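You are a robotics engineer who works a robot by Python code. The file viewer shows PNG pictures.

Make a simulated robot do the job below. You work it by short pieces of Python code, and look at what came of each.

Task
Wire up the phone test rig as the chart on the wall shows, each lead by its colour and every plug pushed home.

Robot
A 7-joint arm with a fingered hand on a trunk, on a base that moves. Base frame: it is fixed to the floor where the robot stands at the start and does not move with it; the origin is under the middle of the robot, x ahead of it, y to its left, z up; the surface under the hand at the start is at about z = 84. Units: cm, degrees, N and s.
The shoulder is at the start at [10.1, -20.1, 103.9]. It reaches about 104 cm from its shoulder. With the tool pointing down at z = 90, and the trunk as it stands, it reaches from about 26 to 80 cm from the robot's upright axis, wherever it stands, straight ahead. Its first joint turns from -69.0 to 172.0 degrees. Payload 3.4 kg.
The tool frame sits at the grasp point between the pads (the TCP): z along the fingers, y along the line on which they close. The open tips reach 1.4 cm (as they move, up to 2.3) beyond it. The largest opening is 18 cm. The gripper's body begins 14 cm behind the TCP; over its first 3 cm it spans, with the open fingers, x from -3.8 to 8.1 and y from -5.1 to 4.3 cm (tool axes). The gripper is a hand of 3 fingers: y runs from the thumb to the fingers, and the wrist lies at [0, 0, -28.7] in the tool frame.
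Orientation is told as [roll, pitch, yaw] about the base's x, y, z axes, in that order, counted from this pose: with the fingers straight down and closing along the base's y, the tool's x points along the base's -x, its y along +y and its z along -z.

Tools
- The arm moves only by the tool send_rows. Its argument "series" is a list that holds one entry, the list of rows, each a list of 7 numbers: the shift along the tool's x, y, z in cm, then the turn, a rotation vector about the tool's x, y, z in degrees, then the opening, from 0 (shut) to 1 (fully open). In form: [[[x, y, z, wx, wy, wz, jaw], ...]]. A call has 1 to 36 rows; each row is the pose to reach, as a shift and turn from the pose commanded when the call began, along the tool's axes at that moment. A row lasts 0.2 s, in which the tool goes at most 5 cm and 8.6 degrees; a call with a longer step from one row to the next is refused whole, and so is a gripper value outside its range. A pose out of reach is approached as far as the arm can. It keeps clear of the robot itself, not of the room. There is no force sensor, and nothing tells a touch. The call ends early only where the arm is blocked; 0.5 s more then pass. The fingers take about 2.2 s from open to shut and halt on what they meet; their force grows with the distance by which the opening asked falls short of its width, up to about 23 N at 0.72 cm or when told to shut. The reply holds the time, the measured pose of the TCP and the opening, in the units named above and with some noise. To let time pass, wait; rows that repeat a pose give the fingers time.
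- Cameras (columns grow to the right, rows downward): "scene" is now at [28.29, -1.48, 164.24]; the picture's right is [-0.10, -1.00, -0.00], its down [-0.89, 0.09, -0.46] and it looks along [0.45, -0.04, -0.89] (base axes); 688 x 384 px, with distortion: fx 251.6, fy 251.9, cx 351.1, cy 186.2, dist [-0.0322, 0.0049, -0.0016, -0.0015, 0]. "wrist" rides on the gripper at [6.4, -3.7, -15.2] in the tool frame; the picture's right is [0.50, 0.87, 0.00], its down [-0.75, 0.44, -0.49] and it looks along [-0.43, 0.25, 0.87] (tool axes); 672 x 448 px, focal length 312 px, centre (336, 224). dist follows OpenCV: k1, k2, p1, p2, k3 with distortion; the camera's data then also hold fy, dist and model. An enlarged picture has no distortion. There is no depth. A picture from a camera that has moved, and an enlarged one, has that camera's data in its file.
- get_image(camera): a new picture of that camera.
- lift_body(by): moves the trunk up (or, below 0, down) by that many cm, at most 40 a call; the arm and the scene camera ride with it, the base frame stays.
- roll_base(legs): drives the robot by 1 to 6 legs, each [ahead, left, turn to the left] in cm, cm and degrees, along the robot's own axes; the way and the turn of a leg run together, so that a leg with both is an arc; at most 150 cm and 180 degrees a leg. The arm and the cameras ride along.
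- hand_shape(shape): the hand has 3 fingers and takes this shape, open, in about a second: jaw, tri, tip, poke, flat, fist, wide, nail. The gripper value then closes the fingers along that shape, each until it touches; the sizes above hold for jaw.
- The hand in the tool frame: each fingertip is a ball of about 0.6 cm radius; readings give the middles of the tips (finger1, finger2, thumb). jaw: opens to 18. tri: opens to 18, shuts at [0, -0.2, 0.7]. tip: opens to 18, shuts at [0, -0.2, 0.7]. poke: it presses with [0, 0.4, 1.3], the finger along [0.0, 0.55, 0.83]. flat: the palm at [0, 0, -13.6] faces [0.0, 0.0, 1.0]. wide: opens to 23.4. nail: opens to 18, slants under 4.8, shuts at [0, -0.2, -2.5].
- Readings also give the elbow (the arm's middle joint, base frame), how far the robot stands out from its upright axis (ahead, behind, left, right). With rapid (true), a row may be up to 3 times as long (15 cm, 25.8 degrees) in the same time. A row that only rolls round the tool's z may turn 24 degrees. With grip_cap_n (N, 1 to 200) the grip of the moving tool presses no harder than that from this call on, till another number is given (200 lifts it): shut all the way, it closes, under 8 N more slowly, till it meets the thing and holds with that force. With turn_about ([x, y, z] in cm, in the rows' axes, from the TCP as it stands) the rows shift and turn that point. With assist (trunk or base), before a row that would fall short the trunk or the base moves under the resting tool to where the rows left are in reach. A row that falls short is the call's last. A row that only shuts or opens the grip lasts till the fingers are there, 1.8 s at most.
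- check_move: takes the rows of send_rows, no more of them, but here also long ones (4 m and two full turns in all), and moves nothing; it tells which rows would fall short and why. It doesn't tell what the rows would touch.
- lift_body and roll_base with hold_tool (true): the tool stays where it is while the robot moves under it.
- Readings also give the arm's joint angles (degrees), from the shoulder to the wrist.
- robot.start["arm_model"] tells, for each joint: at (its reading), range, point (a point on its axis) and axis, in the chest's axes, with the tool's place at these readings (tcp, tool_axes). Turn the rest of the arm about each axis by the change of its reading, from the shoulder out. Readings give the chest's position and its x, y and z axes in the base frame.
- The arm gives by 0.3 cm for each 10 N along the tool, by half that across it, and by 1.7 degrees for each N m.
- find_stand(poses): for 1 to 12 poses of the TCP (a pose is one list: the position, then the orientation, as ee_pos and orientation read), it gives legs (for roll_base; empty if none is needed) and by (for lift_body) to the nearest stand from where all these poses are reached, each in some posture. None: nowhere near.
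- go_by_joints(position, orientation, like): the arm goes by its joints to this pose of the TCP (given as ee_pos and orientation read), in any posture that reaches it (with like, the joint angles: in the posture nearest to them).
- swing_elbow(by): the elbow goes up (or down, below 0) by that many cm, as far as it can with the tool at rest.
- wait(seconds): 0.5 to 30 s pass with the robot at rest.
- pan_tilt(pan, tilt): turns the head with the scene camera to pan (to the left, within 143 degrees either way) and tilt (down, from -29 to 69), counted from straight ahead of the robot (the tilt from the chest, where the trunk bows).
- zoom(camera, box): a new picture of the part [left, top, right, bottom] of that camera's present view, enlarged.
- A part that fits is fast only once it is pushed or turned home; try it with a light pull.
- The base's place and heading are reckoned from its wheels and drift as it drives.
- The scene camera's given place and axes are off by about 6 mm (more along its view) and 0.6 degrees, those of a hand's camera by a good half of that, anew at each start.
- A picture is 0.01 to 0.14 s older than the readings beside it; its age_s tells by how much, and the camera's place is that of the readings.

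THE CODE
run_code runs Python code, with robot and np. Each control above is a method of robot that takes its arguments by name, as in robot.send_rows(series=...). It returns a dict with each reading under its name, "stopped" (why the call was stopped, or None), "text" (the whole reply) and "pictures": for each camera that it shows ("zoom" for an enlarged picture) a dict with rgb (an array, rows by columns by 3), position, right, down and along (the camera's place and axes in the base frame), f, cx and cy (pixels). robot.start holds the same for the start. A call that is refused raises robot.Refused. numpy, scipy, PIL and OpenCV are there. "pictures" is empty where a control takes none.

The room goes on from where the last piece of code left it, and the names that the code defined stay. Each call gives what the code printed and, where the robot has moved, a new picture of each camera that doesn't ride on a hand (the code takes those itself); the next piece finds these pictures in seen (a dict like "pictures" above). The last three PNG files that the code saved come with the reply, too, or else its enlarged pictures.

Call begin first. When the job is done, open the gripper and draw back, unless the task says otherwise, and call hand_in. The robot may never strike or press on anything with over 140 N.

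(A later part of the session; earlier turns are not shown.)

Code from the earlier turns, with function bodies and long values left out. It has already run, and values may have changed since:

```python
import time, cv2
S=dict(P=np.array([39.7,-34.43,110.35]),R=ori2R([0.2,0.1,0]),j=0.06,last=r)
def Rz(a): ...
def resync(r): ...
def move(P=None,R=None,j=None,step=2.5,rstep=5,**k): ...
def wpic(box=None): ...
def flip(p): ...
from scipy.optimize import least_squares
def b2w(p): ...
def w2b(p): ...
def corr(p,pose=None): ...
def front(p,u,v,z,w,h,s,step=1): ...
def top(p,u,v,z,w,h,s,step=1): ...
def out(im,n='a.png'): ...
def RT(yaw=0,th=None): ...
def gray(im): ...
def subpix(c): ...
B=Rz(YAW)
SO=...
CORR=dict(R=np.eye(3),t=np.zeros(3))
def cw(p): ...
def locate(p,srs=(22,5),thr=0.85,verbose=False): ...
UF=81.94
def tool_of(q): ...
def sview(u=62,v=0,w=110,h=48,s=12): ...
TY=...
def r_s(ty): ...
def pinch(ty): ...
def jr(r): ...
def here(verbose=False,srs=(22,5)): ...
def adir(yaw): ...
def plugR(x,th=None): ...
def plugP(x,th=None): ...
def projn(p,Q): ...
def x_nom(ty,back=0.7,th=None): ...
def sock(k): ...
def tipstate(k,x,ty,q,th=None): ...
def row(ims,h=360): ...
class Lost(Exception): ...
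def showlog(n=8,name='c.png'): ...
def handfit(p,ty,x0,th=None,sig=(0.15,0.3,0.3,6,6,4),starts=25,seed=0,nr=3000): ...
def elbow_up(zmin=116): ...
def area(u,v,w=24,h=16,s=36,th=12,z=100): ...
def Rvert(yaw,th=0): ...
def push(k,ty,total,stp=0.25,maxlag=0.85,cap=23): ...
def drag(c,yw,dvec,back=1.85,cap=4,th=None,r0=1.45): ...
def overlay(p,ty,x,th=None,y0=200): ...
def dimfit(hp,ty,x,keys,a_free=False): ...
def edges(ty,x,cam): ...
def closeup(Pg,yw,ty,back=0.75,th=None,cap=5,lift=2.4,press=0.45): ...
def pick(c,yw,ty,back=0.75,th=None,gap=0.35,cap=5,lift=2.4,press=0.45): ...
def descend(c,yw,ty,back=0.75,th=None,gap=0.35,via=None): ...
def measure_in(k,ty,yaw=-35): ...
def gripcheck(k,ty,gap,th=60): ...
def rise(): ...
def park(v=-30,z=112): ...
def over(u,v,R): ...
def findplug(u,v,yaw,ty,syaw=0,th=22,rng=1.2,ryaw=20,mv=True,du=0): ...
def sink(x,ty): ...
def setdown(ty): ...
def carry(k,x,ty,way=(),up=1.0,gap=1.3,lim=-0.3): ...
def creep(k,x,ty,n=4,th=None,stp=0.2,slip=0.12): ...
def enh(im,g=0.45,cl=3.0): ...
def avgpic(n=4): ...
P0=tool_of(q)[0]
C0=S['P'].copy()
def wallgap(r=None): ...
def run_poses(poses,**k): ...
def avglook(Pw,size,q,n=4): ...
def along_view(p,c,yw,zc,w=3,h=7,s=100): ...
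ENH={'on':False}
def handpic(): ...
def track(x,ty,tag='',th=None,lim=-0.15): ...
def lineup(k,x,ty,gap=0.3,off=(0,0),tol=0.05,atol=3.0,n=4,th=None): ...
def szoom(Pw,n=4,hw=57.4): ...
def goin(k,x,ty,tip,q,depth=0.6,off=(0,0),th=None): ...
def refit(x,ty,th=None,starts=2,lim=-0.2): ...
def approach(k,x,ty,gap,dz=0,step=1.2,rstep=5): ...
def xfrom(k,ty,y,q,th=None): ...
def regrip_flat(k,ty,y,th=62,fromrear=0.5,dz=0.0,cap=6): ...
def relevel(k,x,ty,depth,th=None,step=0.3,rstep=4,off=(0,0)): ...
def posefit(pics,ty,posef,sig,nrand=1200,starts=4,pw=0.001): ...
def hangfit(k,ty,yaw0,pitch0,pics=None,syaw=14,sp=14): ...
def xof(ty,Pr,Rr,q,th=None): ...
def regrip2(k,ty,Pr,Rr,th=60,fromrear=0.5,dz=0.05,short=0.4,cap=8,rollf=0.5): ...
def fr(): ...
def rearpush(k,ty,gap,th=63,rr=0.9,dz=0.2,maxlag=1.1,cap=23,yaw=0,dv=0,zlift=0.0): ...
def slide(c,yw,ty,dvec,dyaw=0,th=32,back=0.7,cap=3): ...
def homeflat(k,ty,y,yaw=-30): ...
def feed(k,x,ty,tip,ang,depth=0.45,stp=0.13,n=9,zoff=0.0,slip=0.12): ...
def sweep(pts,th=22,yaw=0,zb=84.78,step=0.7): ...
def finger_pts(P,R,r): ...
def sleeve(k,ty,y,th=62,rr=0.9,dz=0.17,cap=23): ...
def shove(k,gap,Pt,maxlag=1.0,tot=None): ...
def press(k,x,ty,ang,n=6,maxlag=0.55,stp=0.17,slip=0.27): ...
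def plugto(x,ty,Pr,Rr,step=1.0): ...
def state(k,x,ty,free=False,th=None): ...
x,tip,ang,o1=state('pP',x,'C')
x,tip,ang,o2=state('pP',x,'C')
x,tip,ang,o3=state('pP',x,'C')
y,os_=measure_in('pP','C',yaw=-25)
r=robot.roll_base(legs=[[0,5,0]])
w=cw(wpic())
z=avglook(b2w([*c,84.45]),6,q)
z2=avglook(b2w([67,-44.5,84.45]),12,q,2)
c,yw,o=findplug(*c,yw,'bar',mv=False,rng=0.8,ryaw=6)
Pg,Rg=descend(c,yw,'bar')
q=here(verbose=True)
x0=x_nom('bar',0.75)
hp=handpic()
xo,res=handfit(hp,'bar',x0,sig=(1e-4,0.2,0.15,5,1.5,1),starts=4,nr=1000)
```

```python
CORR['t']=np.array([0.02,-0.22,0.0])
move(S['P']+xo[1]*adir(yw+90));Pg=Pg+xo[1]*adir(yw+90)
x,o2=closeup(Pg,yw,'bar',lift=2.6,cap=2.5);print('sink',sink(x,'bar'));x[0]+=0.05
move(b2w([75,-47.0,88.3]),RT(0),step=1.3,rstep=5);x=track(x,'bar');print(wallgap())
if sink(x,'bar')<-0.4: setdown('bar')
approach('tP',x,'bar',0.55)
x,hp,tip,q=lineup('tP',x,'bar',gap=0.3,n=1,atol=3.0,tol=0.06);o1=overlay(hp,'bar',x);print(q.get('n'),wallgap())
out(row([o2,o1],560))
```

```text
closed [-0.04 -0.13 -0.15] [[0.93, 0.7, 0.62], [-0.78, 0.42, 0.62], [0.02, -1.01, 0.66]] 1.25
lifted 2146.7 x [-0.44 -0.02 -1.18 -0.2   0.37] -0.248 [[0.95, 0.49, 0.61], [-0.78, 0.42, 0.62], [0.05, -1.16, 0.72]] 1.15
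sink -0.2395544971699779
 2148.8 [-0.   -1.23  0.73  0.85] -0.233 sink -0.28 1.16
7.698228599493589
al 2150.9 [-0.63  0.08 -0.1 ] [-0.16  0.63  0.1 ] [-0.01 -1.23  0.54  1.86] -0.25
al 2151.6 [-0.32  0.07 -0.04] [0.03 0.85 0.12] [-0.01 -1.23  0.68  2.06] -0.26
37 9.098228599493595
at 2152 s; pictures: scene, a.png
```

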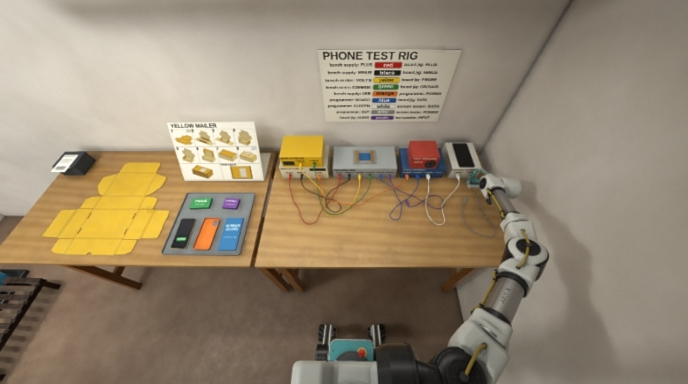

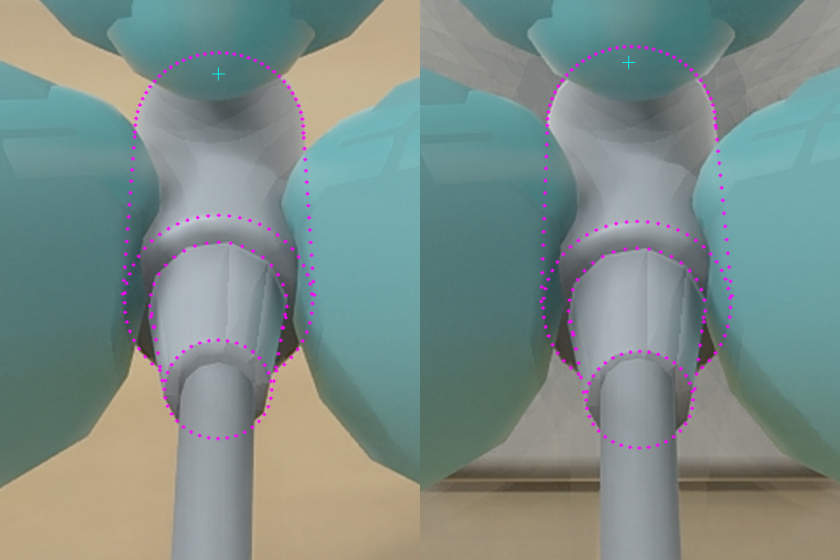

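```python
x,tip,ang,ims=feed('tP',x,'bar',tip,np.zeros(2),depth=0.55,stp=0.17,n=6,slip=0.12);out(row(ims[-4:],500))
```

```text
2152.1 tip [-0.23  0.04  0.06] ang [0.15 0.81 0.08] x [-0.01 -1.23  0.78  2.06] -0.25 lag 0.0 [1.07 0.89 1.16] False
2152.7 tip [-0.02  0.03  0.06] ang [0.14 0.83 0.11] x [-0.01 -1.24  0.87  2.11] -0.25 lag -0.04 [1.07 0.89 1.16] False
2153.3 tip [0.12 0.04 0.06] ang [-0.59  2.34  0.11] x [-0.   -1.27  0.03  3.48] -0.25 lag -0.01 [1.07 0.89 1.16] False
Traceback (most recent call last):
  File "code259", line 2, in <module>
    x,tip,ang,ims=feed('tP',x,'bar',tip,np.zeros(2),depth=0.55,stp=0.17,n=6,slip=0.12);out(row(ims[-4:],500))
                  ~~~~^^^^^^^^^^^^^^^^^^^^^^^^^^^^^^^^^^^^^^^^^^^^^^^^^^^^^^^^^^^^^^^^
  File "code208", line 13, in feed
    move(S['P']+b2w([s_,*dv]));x,hp,f_=refit(x,ty,lim=-0.15);q=here();tip,ang=tipstate(k,x,ty,q);e=w2b(S['P']-tool_of(q)[0])
                                       ~~~~~^^^^^^^^^^^^^^^^
  File "code169", line 4, in refit
    if res[0][0]>lim: out(overlay(hp,ty,x2,th));showlog();raise Lost(str((res[0][0],x2)))
                                                          ^^^^^^^^^^^^^^^^^^^^^^^^^^^^^^^
Lost: (np.float64(-0.10971579270902246), array([-0.39, -0.06, -1.17, -0.87,  3.21]))
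at 2154 s; pictures: scene, a.png, c.png
```

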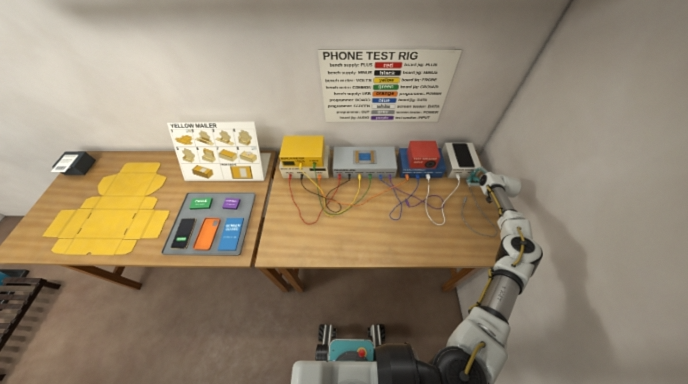

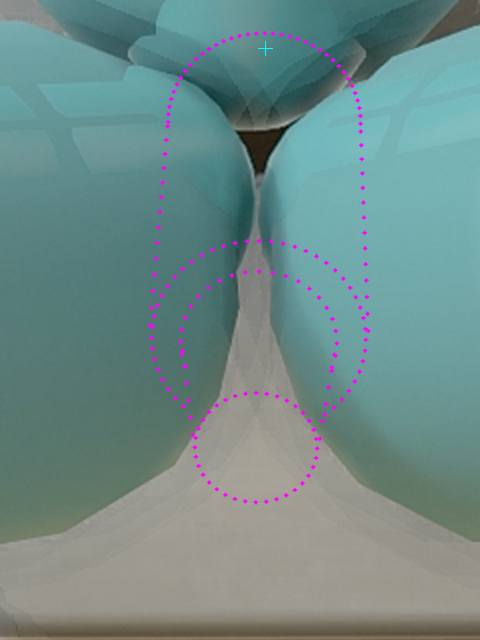

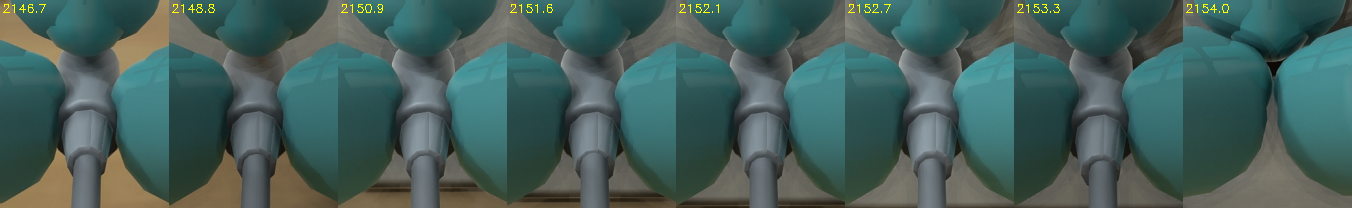

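```python
move(S['P']+b2w([-1.5,0,2]),j=jr(2.0),step=1,grip_cap_n=5);move(b2w([73,-46,94]),RT(-8,35),step=2,rstep=6);S['last']=robot.wait(seconds=0.5);print(wallgap())
q=here(verbose=True);z=avglook(b2w([75,-45,84.5]),14,q,2);out(row([sview(u=62,v=-38,w=40,h=44,s=13),enh(top(z,75,-45,84.5,14,14,41,1),.7,1.5)],572))
```

```text
9.487228781945724
locate n 62 / 62 med 0.039 dx [ 0.14  0.02  0.08  0.07  0.03 -0.09]
at 2158 s; pictures: scene, a.png
```

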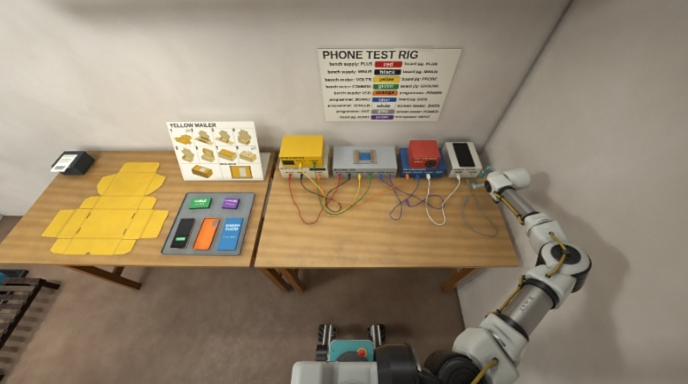

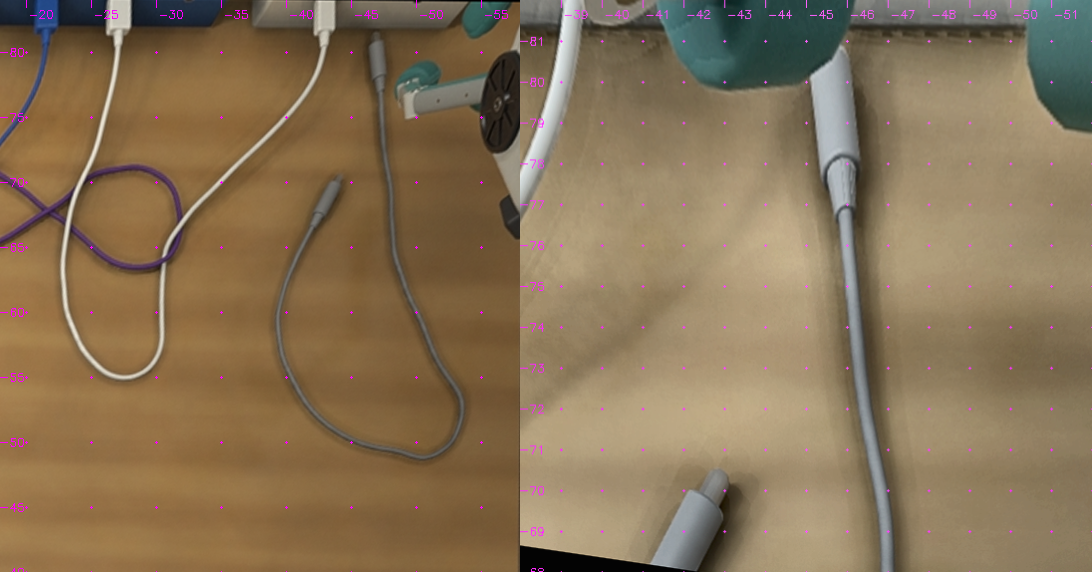

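```python
c1,yw1,o=findplug(68.6,-41.9,-30,'bar',mv=False,rng=0.8,ryaw=10) if False else (np.array([68.6,-41.9]),-30,None)
move(b2w([74,-45.5,91.5]),RT(0,42),step=2,rstep=6);S['last']=robot.wait(seconds=0.5)
c,yw,o=findplug(79.3,-45.7,5,'bar',mv=False,rng=0.5,ryaw=6)
x,o2=pick(c,yw,'bar',cap=2.5,lift=2.2);print(sink(x,'bar'),wallgap());x[0]+=0.05
move(S['P']+b2w([-2,0,0.8]),step=1.2);move(b2w([68.3,-41.5,89.8]),RT(-28,47),step=1.3,rstep=6);x=track(x,'bar');print(wallgap())
c1,yw1,o1=findplug(*c1,yw1,'bar',mv=False,rng=1.0,ryaw=15);out(row([o,o2,o1],448))
```

```text
plug [ 79.03 -45.73] 6.0 -0.449
open [-0.    0.04 -0.09  0.1   1.4 ] -0.409
closed [ 0.09 -0.23 -0.19] [[0.89, 0.75, 0.65], [-0.69, 0.43, 0.59], [0.07, -0.82, 0.61]] 1.19
lifted 2176.5 x [-0.52  0.07 -1.16 -0.14  1.09] -0.246 [[0.92, 0.59, 0.68], [-0.69, 0.43, 0.59], [0.06, -0.97, 0.61]] 1.12
-0.20956048513452274 9.697172900827027
 2180.2 [ 0.05 -1.25  1.35  3.09] -0.256 sink -0.28 1.12
14.497172900827024
plug [ 69.53 -41.07] -40.0 -0.25
at 2180 s; pictures: scene, a.png
```

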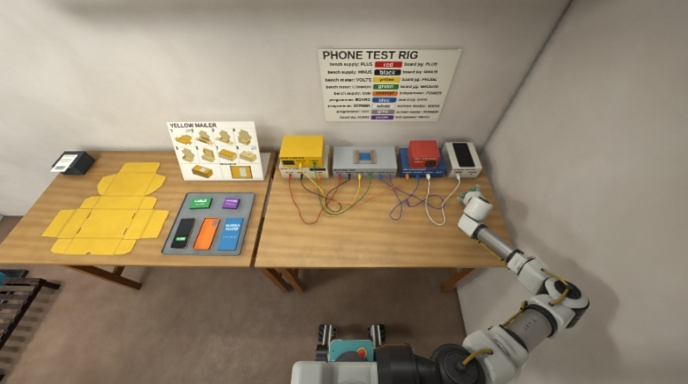

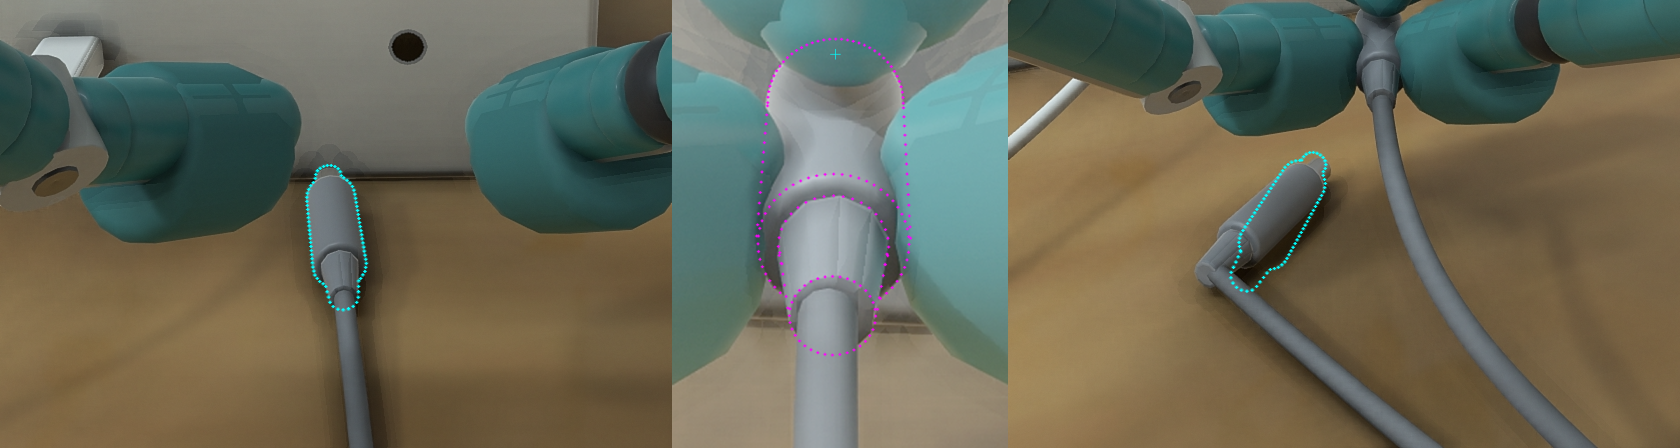

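```python
c1,yw1,o1=findplug(69.6,-40.5,-58,'bar',mv=False,rng=0.8,ryaw=15)
Rr=B@Rz(yw1);Pr=b2w([*c1,85.47])-1.2*adir(yw1)
plugto(x,'bar',Pr+[0,0,2.0],Rr);x=track(x,'bar')
c1,yw1,o2=findplug(*c1,yw1,'bar',mv=False,rng=0.8,ryaw=15);out(row([o1,o2],448));print(S['last']['joint angles'])
```

```text
plug [ 69.62 -40.84] -52.0 -0.379
 2182.1 [ 0.03 -1.28  2.81  4.76] -0.187 sink -0.29 1.11
plug [ 69.84 -40.67] -52.1 -0.424
[69.2, 53.0, -88.3, 81.4, 34.8, -72.6, 36.6]
at 2183 s; pictures: scene, a.png
```

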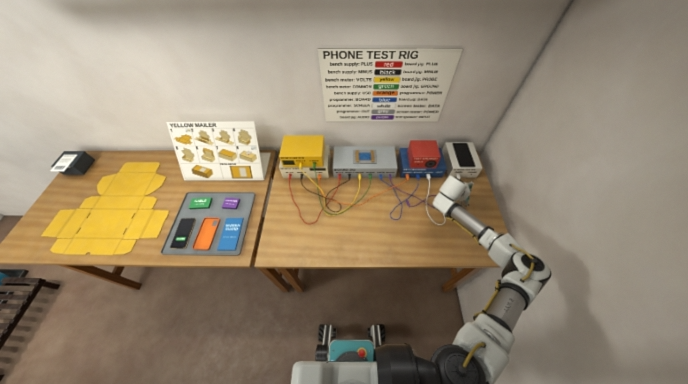

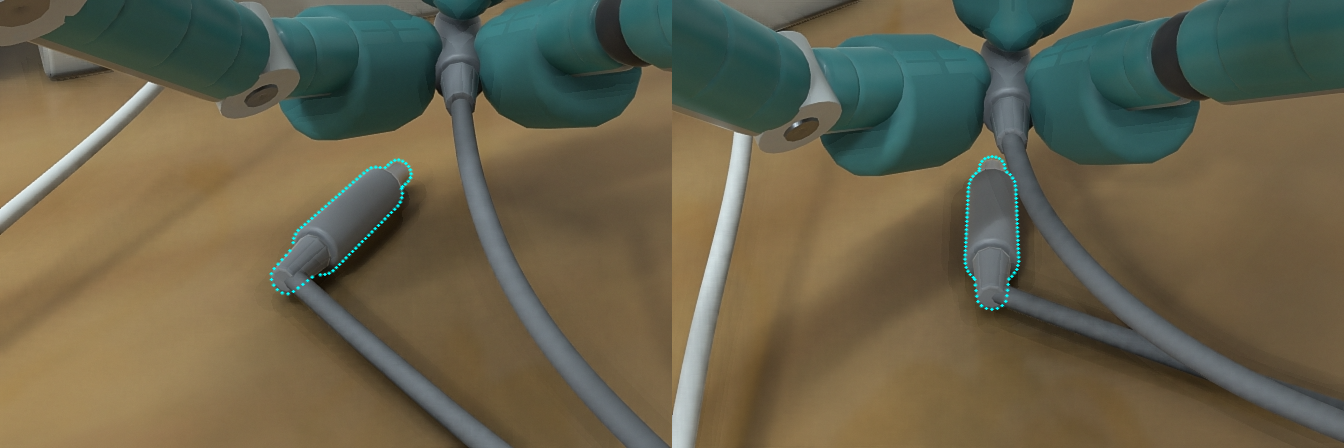

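```python
def onto(x,ty,c1,yw1,ztop,target=0.05,pitch=-2,steps=(0.3,0.25,0.2,0.15,0.12)):
    Rr=B@Rz(yw1);Pr=b2w([*c1,ztop+TY[ty]['h']/2])-1.15*adir(yw1);xt=x.copy();xt[4]=pitch;xt[2]+=0.5*np.radians(x[4]-pitch);xt[3]=0;ims=[]
    plugto(xt,ty,Pr+[0,0,0.9],Rr);plugto(xt,ty,Pr+[0,0,0.2],Rr,step=0.5)
    for dz in steps:
        move(S['P']-[0,0,dz],step=0.3);hp=handpic();x,res=handfit(hp,ty,x,sig=(1e-4,0.15,0.2,5,6,4),starts=3,nr=700);q=here();Pt,Rt=tool_of(q)
        print('pinch',w2b(Pt+Rt@pinch(ty)),x,round(res[0][0],2),'sink',round(sink(x,ty),2),fr());ims.append(overlay(hp,ty,x,y0=250))
        if sink(x,ty)>target or res[0][0]>-0.16: break
    return x,ims
x,ims=onto(x,'bar',c1,yw1,84.985);out(row(ims,480))
```

```text
pinch [ 69.44 -40.25  85.76] [-0.47  0.02 -1.31  3.1   3.06] -0.19 sink -0.33 [1.09 0.81 0.97]
pinch [ 69.46 -40.24  85.54] [-0.47  0.03 -1.22  2.89 -0.07] -0.19 sink -0.28 [1.09 0.81 0.97]
pinch [ 69.45 -40.22  85.45] [-0.47  0.07 -1.11  1.77 -0.56] -0.18 sink -0.17 [1.08 0.7  0.89]
pinch [ 69.48 -40.18  85.43] [-0.47  0.1  -1.02 -0.51  2.43] -0.18 sink -0.05 [1.08 0.7  0.89]
pinch [ 69.44 -40.21  85.41] [-0.47  0.1  -0.99  0.5  -0.2 ] -0.2 sink -0.05 [1.   0.7  0.89]
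at 2188 s; pictures: scene, a.png
```

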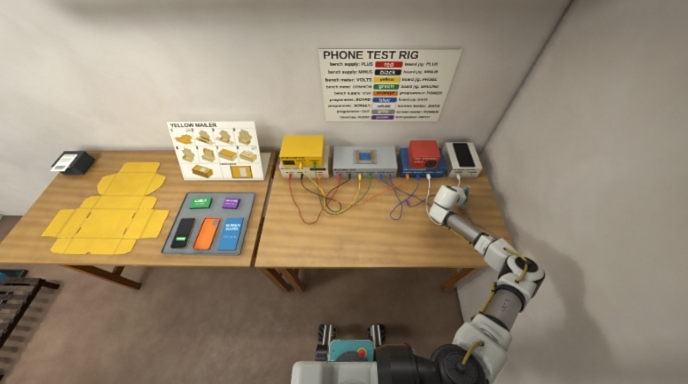

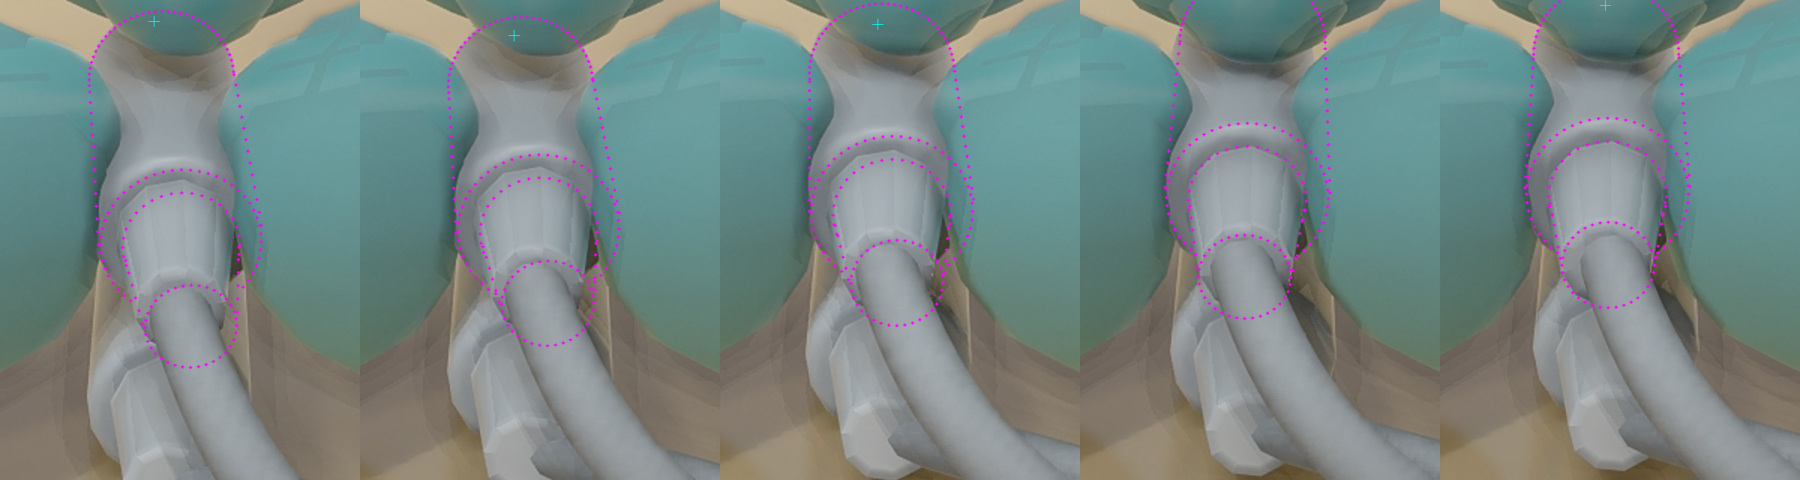

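```python
ENH['on']=True
move(S['P']+[0,0,1.2],step=0.5);move(b2w([70.5,-43,88.6]),RT(-35,47),step=1.2,rstep=6);hp=handpic();x,res=handfit(hp,'bar',x,sig=(1e-4,0.2,0.25,6,7),starts=4,nr=1000);print(x,res[0][0],sink(x,'bar'),fr());o0=overlay(hp,'bar',x)
move(b2w([76,-46.9,88.3]),RT(0,47),step=1.3,rstep=6);x=track(x,'bar');print(wallgap())
approach('tP',x,'bar',0.55)
x,hp,tip,q=lineup('tP',x,'bar',gap=0.3,n=2,atol=2.5,tol=0.05);o1=overlay(hp,'bar',x);print(q.get('n'),wallgap(),sink(x,'bar'),fr())
out(row([o0,o1],560))
```

```text
[-0.47  0.02 -1.27  2.18  0.71] -0.2414652222866559 -0.3243191013850668 [1.05 0.7  1.02]
Traceback (most recent call last):
  File "code264", line 4, in <module>
    move(b2w([76,-46.9,88.3]),RT(0,47),step=1.3,rstep=6);x=track(x,'bar');print(wallgap())
                                                           ~~~~~^^^^^^^^^
  File "code152", line 4, in track
    r=S['last'];x,hp,f_=refit(x,ty,th,lim=lim);print(tag,r['clock'],x[1:],round(f_,3),'sink',round(sink(x,ty),2),r['gripper_width']);return x
                        ~~~~~^^^^^^^^^^^^^^^^^
  File "code169", line 4, in refit
    if res[0][0]>lim: out(overlay(hp,ty,x2,th));showlog();raise Lost(str((res[0][0],x2)))
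                                                          ^^^^^^^^^^^^^^^^^^^^^^^^^^^^^^^
Lost: (np.float64(-0.11741921736493922), array([-0.47,  0.06, -1.29,  2.43,  2.16]))
at 2192 s; pictures: scene, a.png, c.png
```

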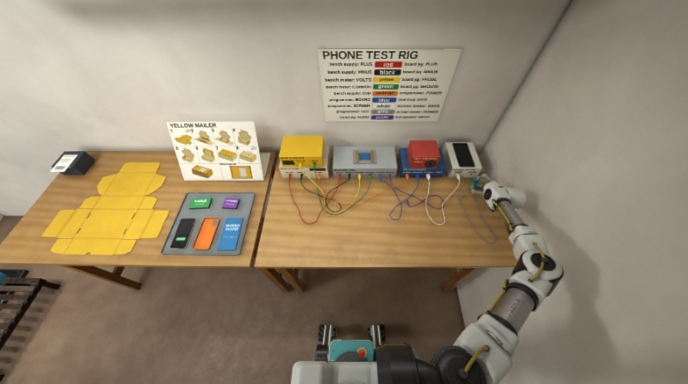

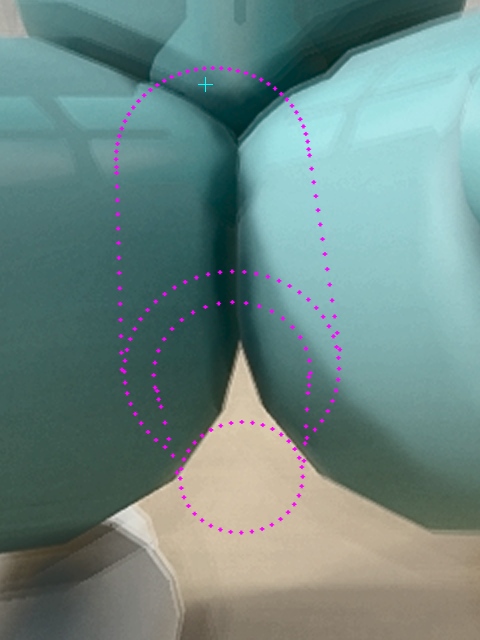

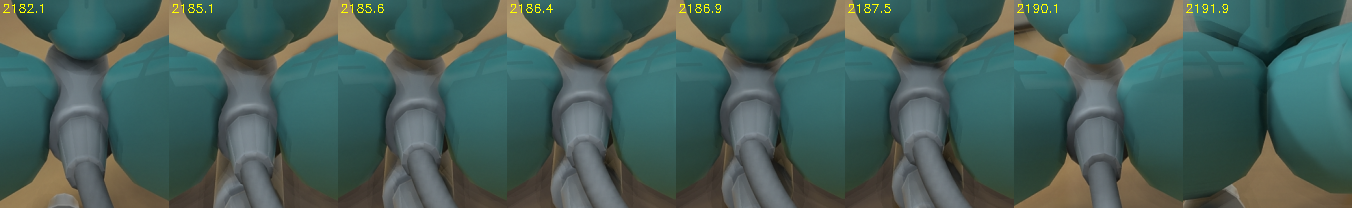

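```python
ENH['on']=False
move(S['P']+b2w([-1.5,0,2]),j=jr(2.0),step=1,grip_cap_n=5);move(b2w([72,-46,94]),RT(-8,35),step=2,rstep=6);S['last']=robot.wait(seconds=0.5);print(wallgap())
q=here(verbose=True);z=avglook(b2w([74,-45,84.5]),14,q,2);out(row([sview(u=62,v=-38,w=40,h=44,s=13),enh(top(z,74,-45,84.5,14,14,41,1),.7,1.5)],572))
```

```text
9.187228781945727
locate n 65 / 65 med 0.041 dx [-0.06  0.09  0.02  0.05 -0.12 -0.1 ]
at 2197 s; pictures: scene, a.png
```

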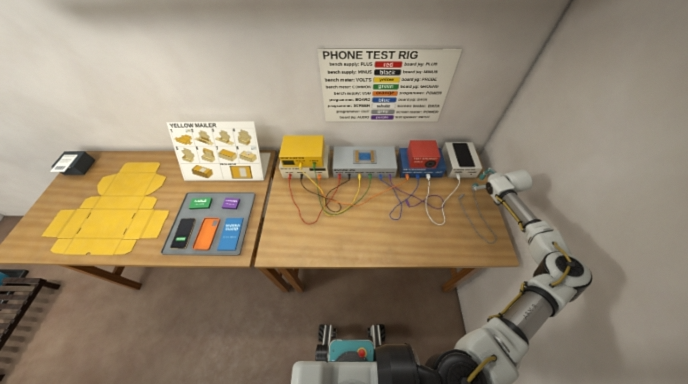

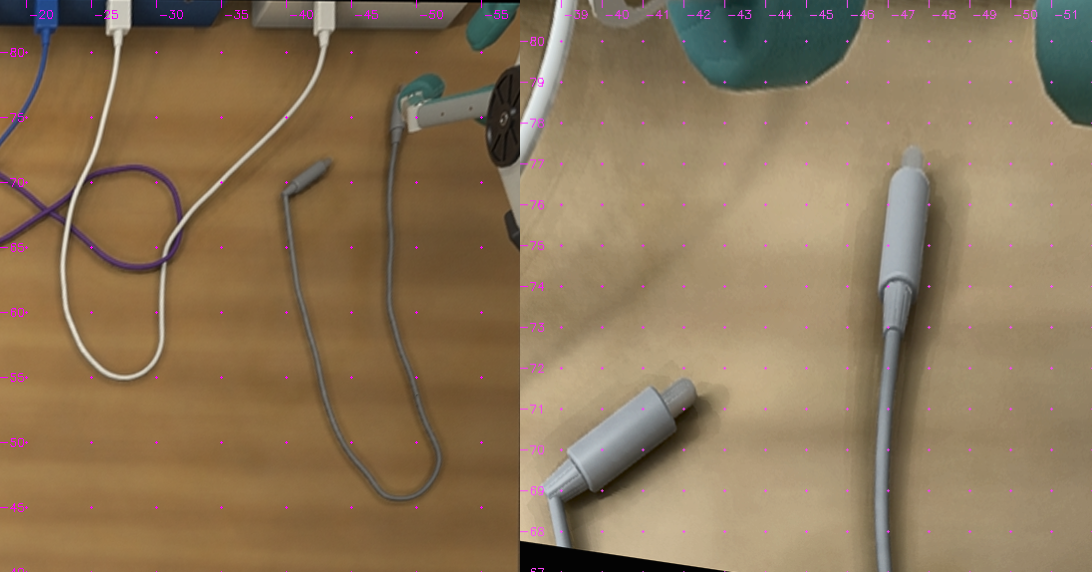

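```python
def jab(k,x,ty,tip,q,depth=0.62,cap=8,up=0.04):
    d0=tip[0];P0=tool_of(q)[0];C0=S['P'].copy()
    move(S['P']+b2w([-0.05-d0,*(-tip[1:]*0.8)+[0,-0.03]]),step=0.35)
    x,hp,f_=refit(x,ty,lim=-0.15);q=here();tip,ang=tipstate(k,x,ty,q);print(' pre',S['last']['clock'],tip,ang,x[1:],round(f_,2),fr());o1=overlay(hp,ty,x)
    move(S['P']+b2w([depth-tip[0],*(np.clip(-tip[1:],-.1,.1)*0.8)+[0,up]]),step=0.4,grip_cap_n=cap)
    hp=handpic();q=here();print(' adv',w2b(tool_of(q)[0]-P0)+[d0,0,0],'lag',w2b(S['P']-C0-tool_of(q)[0]+P0),fr())
    return x,[o1,overlay(hp,ty,x)]
move(b2w([72,-47,91.5]),RT(-3,42),step=2,rstep=6);S['last']=robot.wait(seconds=0.5)
c,yw,o=findplug(75.2,-47.4,-6,'bar',mv=False,rng=0.5,ryaw=6)
x,o2=pick(c,yw,'bar',cap=4.5,lift=2.7);print(sink(x,'bar'),wallgap());x[0]+=0.05
approach('tP',x,'bar',0.5,step=1.0)
x,hp,tip,q=lineup('tP',x,'bar',gap=0.35,n=1,atol=3.5,tol=0.12)
x,ims=jab('tP',x,'bar',tip,q);out(row(ims,560));showlog(6)
```

```text
plug [ 75.08 -47.39] -6.2 -0.419
open [-0.    0.04  0.03 -0.05  0.41] -0.384
closed [-0.   -0.11 -0.21] [[0.79, 0.57, 0.59], [-0.5, 0.26, 0.47], [0.03, -1.0, 0.5]] 1.33
lifted 2214.0 x [-0.46 -0.04 -1.15 -2.03 -1.53] -0.188 [[0.79, 0.47, 0.56], [-0.32, 0.33, 0.48], [0.02, -1.13, 0.56]] 1.13
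Traceback (most recent call last):
  File "code266", line 11, in <module>
    x,o2=pick(c,yw,'bar',cap=4.5,lift=2.7);print(sink(x,'bar'),wallgap());x[0]+=0.05
         ~~~~^^^^^^^^^^^^^^^^^^^^^^^^^^^^^
  File "code101", line 33, in pick
    return closeup(Pg,yw,ty,back,th,cap,lift,press)
  File "code101", line 27, in closeup
    if res[0][0]>-0.2: out(overlay(hp,ty,x,th));showlog();raise Lost('pick')
                                                          ^^^^^^^^^^^^^^^^^^
Lost: pick
at 2214 s; pictures: scene, a.png, c.png
```

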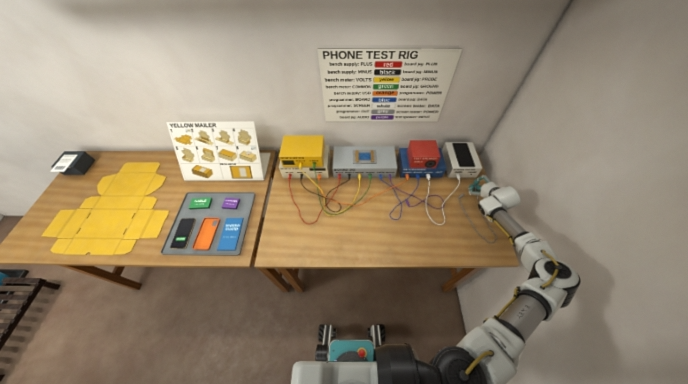

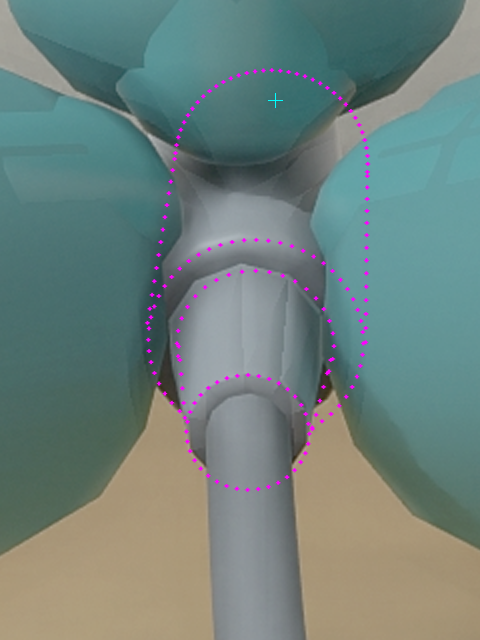

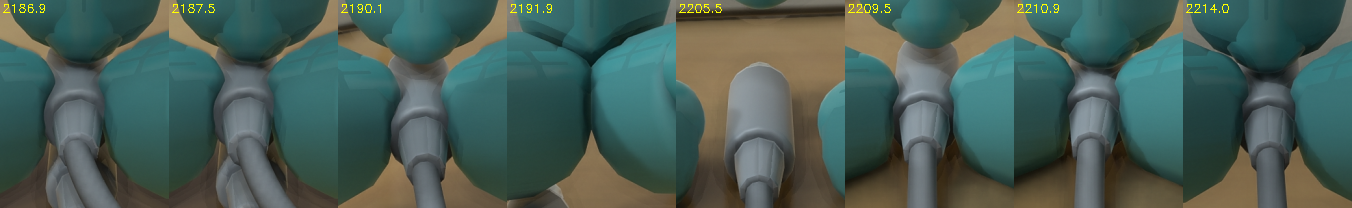

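```python
ENH['on']=True
hp=avgpic(2);ims=[];cand=[]
for p0 in (-1.5,1.5):
    x0=np.array([-0.41,0.0,-1.16,0,p0]);x2,res=handfit(hp,'bar',x0,sig=(1e-4,0.05,0.08,1.5,2.5),starts=3,nr=500);print(x2,round(res[0][0],3));ims.append(overlay(hp,'bar',x2));cand.append((res[0][0],x2))
out(row(ims,640));print(robot.wait.__name__ if 0 else '',fr())
```

```text
[-0.41 -0.03 -1.22  0.58 -0.4 ] -0.192
[-0.41 -0.03 -1.2   0.02  1.43] -0.185
 [0.92 0.46 1.13]
at 2215 s; pictures: a.png
```

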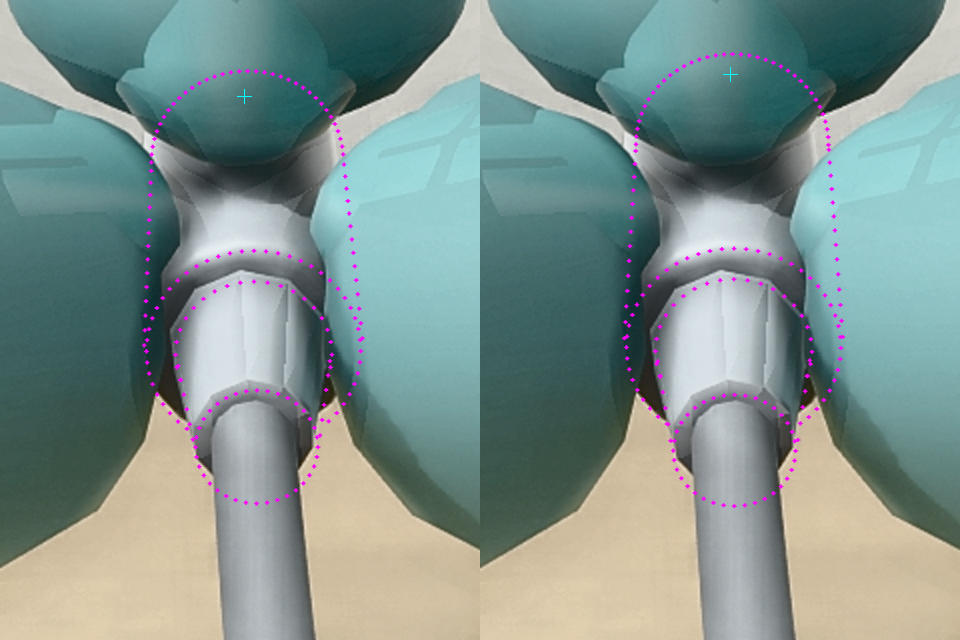

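```python
ENH['on']=False
FP=np.array([[0.0,0,0.37],[-1.0,0,0.24]])
def fpx(p,x): return projn(p,plugP(x)+FP@plugR(x).T)
def setref(x):
    p=avgpic(2);REF.update(x=np.array(x,float),g=cv2.GaussianBlur(gray(p['rgb']).astype(np.float32),(0,0),0.8),uv=fpx(p,x))
REF={}
def ttrack():
    p=handpic();g=cv2.GaussianBlur(gray(p['rgb']).astype(np.float32),(0,0),0.8);D=[];M=[];sr=30
    for (u,v),(hw,hh) in zip(np.round(REF['uv']).astype(int),((24,16),(22,10))):
        d,mx=subpix(cv2.matchTemplate(g[v-hh-sr:v+hh+sr+1,u-hw-sr:u+hw+sr+1],REF['g'][v-hh:v+hh+1,u-hw:u+hw+1],cv2.TM_CCOEFF_NORMED))
        if d is None: return None,p,0
        D.append(np.array(d)-sr);M.append(mx)
    x0=REF['x'];tgt=REF['uv']+np.array(D)
    s_=least_squares(lambda y:(fpx(p,np.r_[x0[0],y,x0[5:]])-tgt).ravel(),x0[1:5]);return np.r_[x0[0],s_.x,x0[5:]],p,min(M)
def tstate(k,ty):
    x,p,m=ttrack()
    if x is None or m<0.6: out(p['rgb']);showlog();raise Lost('track %s'%m)
    q=here();tip,ang=tipstate(k,x,ty,q);print(S['last']['clock'],'tip',tip,'ang',ang[:2],'x',x[1:],round(m,2),fr());return x,tip,ang,q,overlay(p,ty,x)
x=np.array([-0.41,0.0,-1.17,0.6,0.1]);setref(x)
approach('tP',x,'bar',0.5,step=1.0);x,tip,ang,q,o0=tstate('tP','bar')
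move(S['P']+b2w(np.array([-0.25,0,-0.02])-tip),step=0.4);x,tip,ang,q,o1=tstate('tP','bar')
move(S['P']+b2w([-0.03-tip[0],*((np.array([0,-0.03])-tip[1:])*0.8)]),step=0.4);x,tip,ang,q,o2=tstate('tP','bar')
P0=tool_of(q)[0];C0=S['P'].copy()
if np.abs(tip[1:]).max()<0.1 and x[2]>-1.3:
    move(S['P']+b2w([0.62-tip[0],*(-tip[1:]*0.8)+[0,0.03]]),step=0.4,grip_cap_n=7);hp=handpic();q=here();print('adv',w2b(tool_of(q)[0]-P0),'lag',w2b(S['P']-C0-tool_of(q)[0]+P0),fr())
    out(row([o1,o2,overlay(hp,'bar',x)],540))
else: out(row([o0,o1,o2],540))
```

```text
2216.4 tip [-0.47 -0.07 -0.06] ang [-0.11  0.64] x [-0.01 -1.18  0.44  0.68] 0.99 [1.05 0.46 1.13]
2218.3 tip [-0.29 -0.04  0.03] ang [-0.07  0.02] x [-0.01 -1.18  0.55  0.14] 0.99 [1.05 0.46 1.13]
Traceback (most recent call last):
  File "code268", line 23, in <module>
    move(S['P']+b2w([-0.03-tip[0],*((np.array([0,-0.03])-tip[1:])*0.8)]),step=0.4);x,tip,ang,q,o2=tstate('tP','bar')
                                                                                                  ~~~~~~^^^^^^^^^^^^
  File "code268", line 18, in tstate
    if x is None or m<0.6: out(p['rgb']);showlog();raise Lost('track %s'%m)
                                                   ^^^^^^^^^^^^^^^^^^^^^^^^
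Lost: track 0
at 2220 s; pictures: scene, a.png, c.png
```

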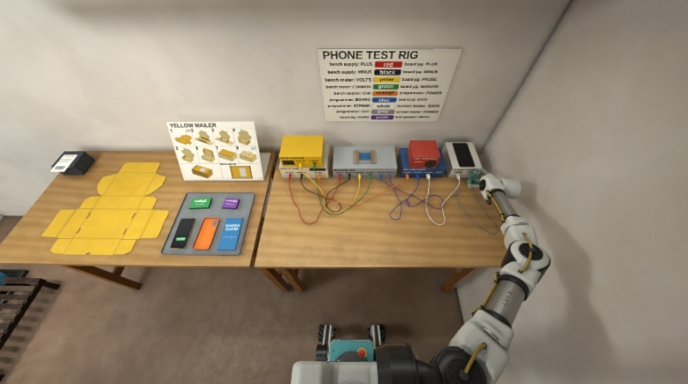

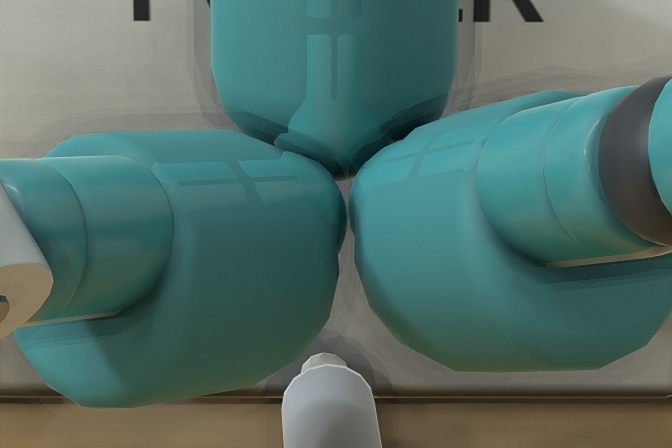

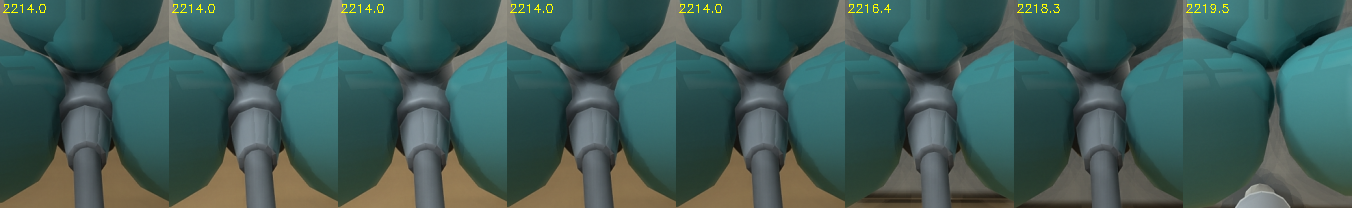

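```python
move(j=jr(2.0),grip_cap_n=5);S['last']=robot.wait(seconds=0.5);q=here(verbose=True)
z=avglook(sock('tP'),3,q,4);f1=front(z,UF,*SO['tP'],2.0,2.0,250,0.2)
tip,ang=tipstate('tP',x,'bar',q);print(tip,ang)
out(row([enh(f1,.7,1.5),flip(avglook(sock('tP')-[1,0,1.5],7,q,2))['rgb']],500))
```

```text
locate n 43 / 45 med 0.051 dx [-0.04  0.05  0.13  0.06  0.14 -0.16]
[-0.03  0.08 -0.04] [-0.09 -0.01 -0.17]
at 2222 s; pictures: scene, a.png
```

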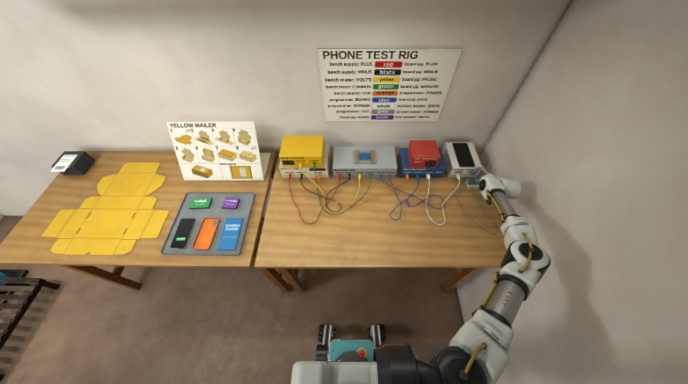

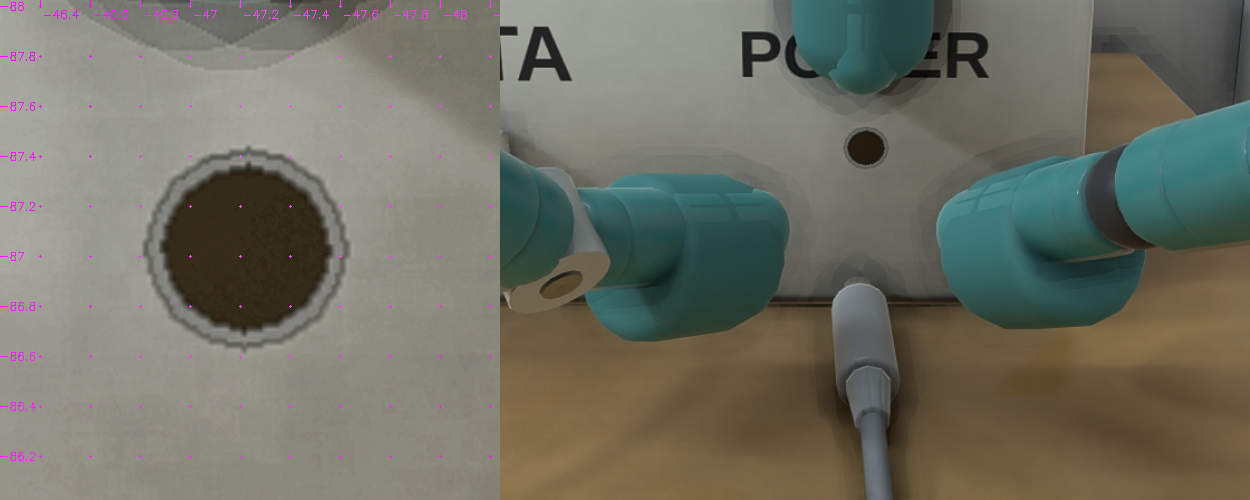

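```python
move(b2w([74,-46.5,91.5]),RT(0,42),step=2,rstep=6);S['last']=robot.wait(seconds=0.5)
c,yw,o=findplug(79.3,-47.3,3,'bar',mv=False,rng=0.6,ryaw=8)
# look at the support first
move(b2w([69,-27,95.5]),RT(0,25),step=3,rstep=6);S['last']=robot.wait(seconds=0.5);q=here();z=avglook(b2w([70,-28,84.2]),13,q,2)
out(row([o,enh(top(z,70,-28,84.18,16,10,50,1),.7,1.5)],500));print(wallgap(),q.get('n'))
```

```text
plug [ 79.55 -47.17] 2.6 -0.454
16.28722878194573 146
at 2226 s; pictures: scene, a.png
```

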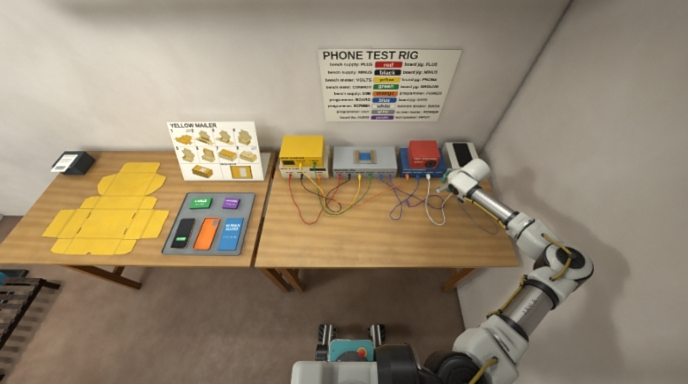

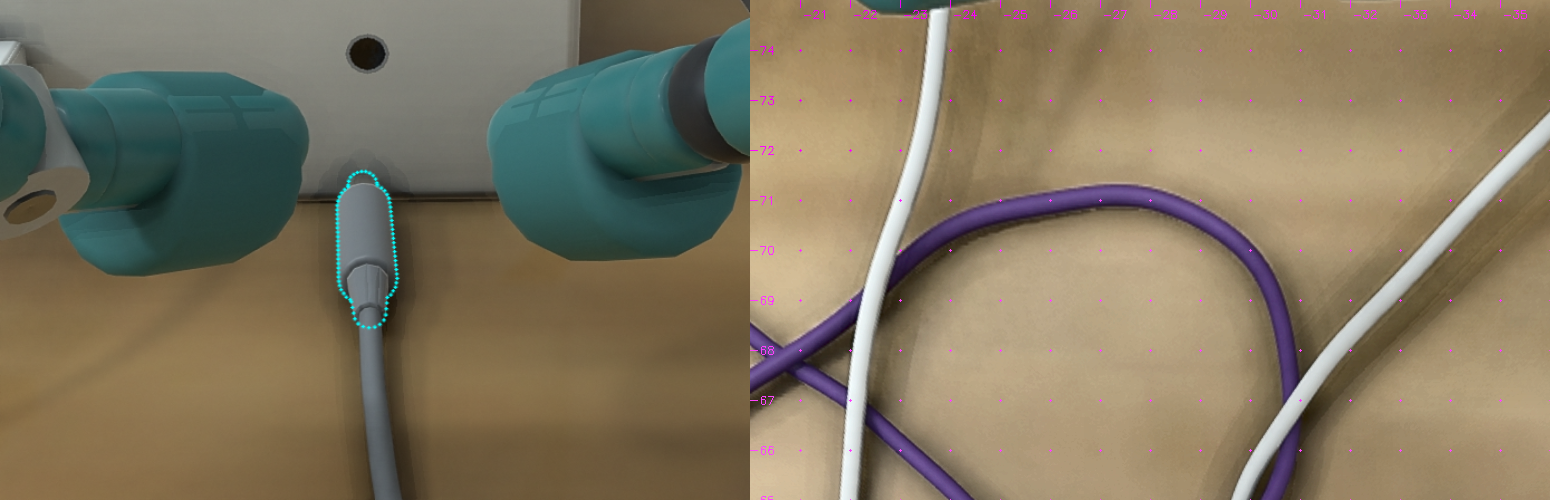

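```python
def closeup(Pg,yw,ty,back=0.75,th=None,cap=5,lift=2.4,press=0.45,pull=0.0):
    rs=r_s(ty)
    move(S['P']-[0,0,0.5],step=0.5)
    move(j=jr(rs+0.15),grip_cap_n=2);move(S['P']-[0,0,press],step=0.3);move(j=jr(rs-0.02));S['last']=robot.wait(seconds=0.5);handpic()
    move(j=0,grip_cap_n=cap);r=S['last']=robot.wait(seconds=0.7);q=here();e=B.T@(tool_of(q)[0]-Pg);print('closed',e,fr(),r['gripper_width']);handpic()
    move(S['P']+[0,0,1.2]-pull*adir(yw),step=0.4);move(S['P']+[0,0,lift-0.8],step=0.6);r=S['last']=robot.wait(seconds=0.5)
    x0=x_nom(ty,back,th);x0[0]+=0.1-(B@e)@adir(yw);x0[2]-=0.15
    hp=handpic();x,res=handfit(hp,ty,x0,th,sig=(1e-4,0.15,0.2,4,5,4),starts=4,nr=1000);print('lifted',r['clock'],'x',x,round(res[0][0],3),fr(),r['gripper_width'])
    if res[0][0]>-0.165: out(overlay(hp,ty,x,th));showlog();raise Lost('pick')
    return x,overlay(hp,ty,x,th)
def rest_on(x,ty,uv,yaw=0,th=51,z=85.6):
    """bring the pinch over uv, low"""
    R=RT(yaw,th);P=b2w([*uv,z])-R@pinch(ty);q=here();Pm,Rm=tool_of(q);move(S['P']+P-Pm,R@Rm.T@S['R'],step=0.8,rstep=4);q=here();Pm,Rm=tool_of(q);print('over step',w2b(Pm-P))
    move(S['P']+P-Pm-[0,0,z-84.95],step=0.4);return P
over(74,-46.5,RT(0,42));move(b2w([74,-46.5,92]),RT(0,42),step=3,rstep=6)
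Pg,Rg=descend(c,yw,'bar');x0=x_nom('bar',0.75);x0[2]-=0.55;hp=handpic();xo,res=handfit(hp,'bar',x0,sig=(1e-4,0.2,0.15,5,1.5,1),starts=4,nr=1000);print('open',xo-x0,round(res[0][0],3))
assert res[0][0]<-0.25 and abs(xo[1])<0.2
x,o2=closeup(Pg,yw,'bar',cap=2.5,lift=2.0,pull=0.6)
move(b2w([74,-42,88.6]),RT(0,47),step=1.6);move(b2w([70.3,-27,88.4]),RT(0,50),step=1.6);handpic()
rest_on(x,'bar',(70.1,-26.9));hp=handpic();print(fr())
out(row([hp['rgb'][:,130:540],flip(corr(wpic([186,100,486,300])))['rgb']],448));showlog(5)
```

```text
STOPPED None ['out of reach, approached as far as the arm can: row 3 (row 3: the arm is stretched; short by 1.2 cm and 0.0 degrees)']
WALL gap 7.0 [25.29, -31.93, 117.48]
open [ 0.    0.04 -0.04  0.45  0.27] -0.428
closed [ 0.06 -0.26 -0.19] [1.12 0.74 1.03] 1.27
lifted 2248.0 x [-0.45  0.02 -1.14  0.88  0.33] -0.247 [1.07 0.68 1.13] 1.23
over step [0.07 0.03 0.  ]
[1.09 0.54 1.01]
at 2255 s; pictures: scene, a.png, c.png
```

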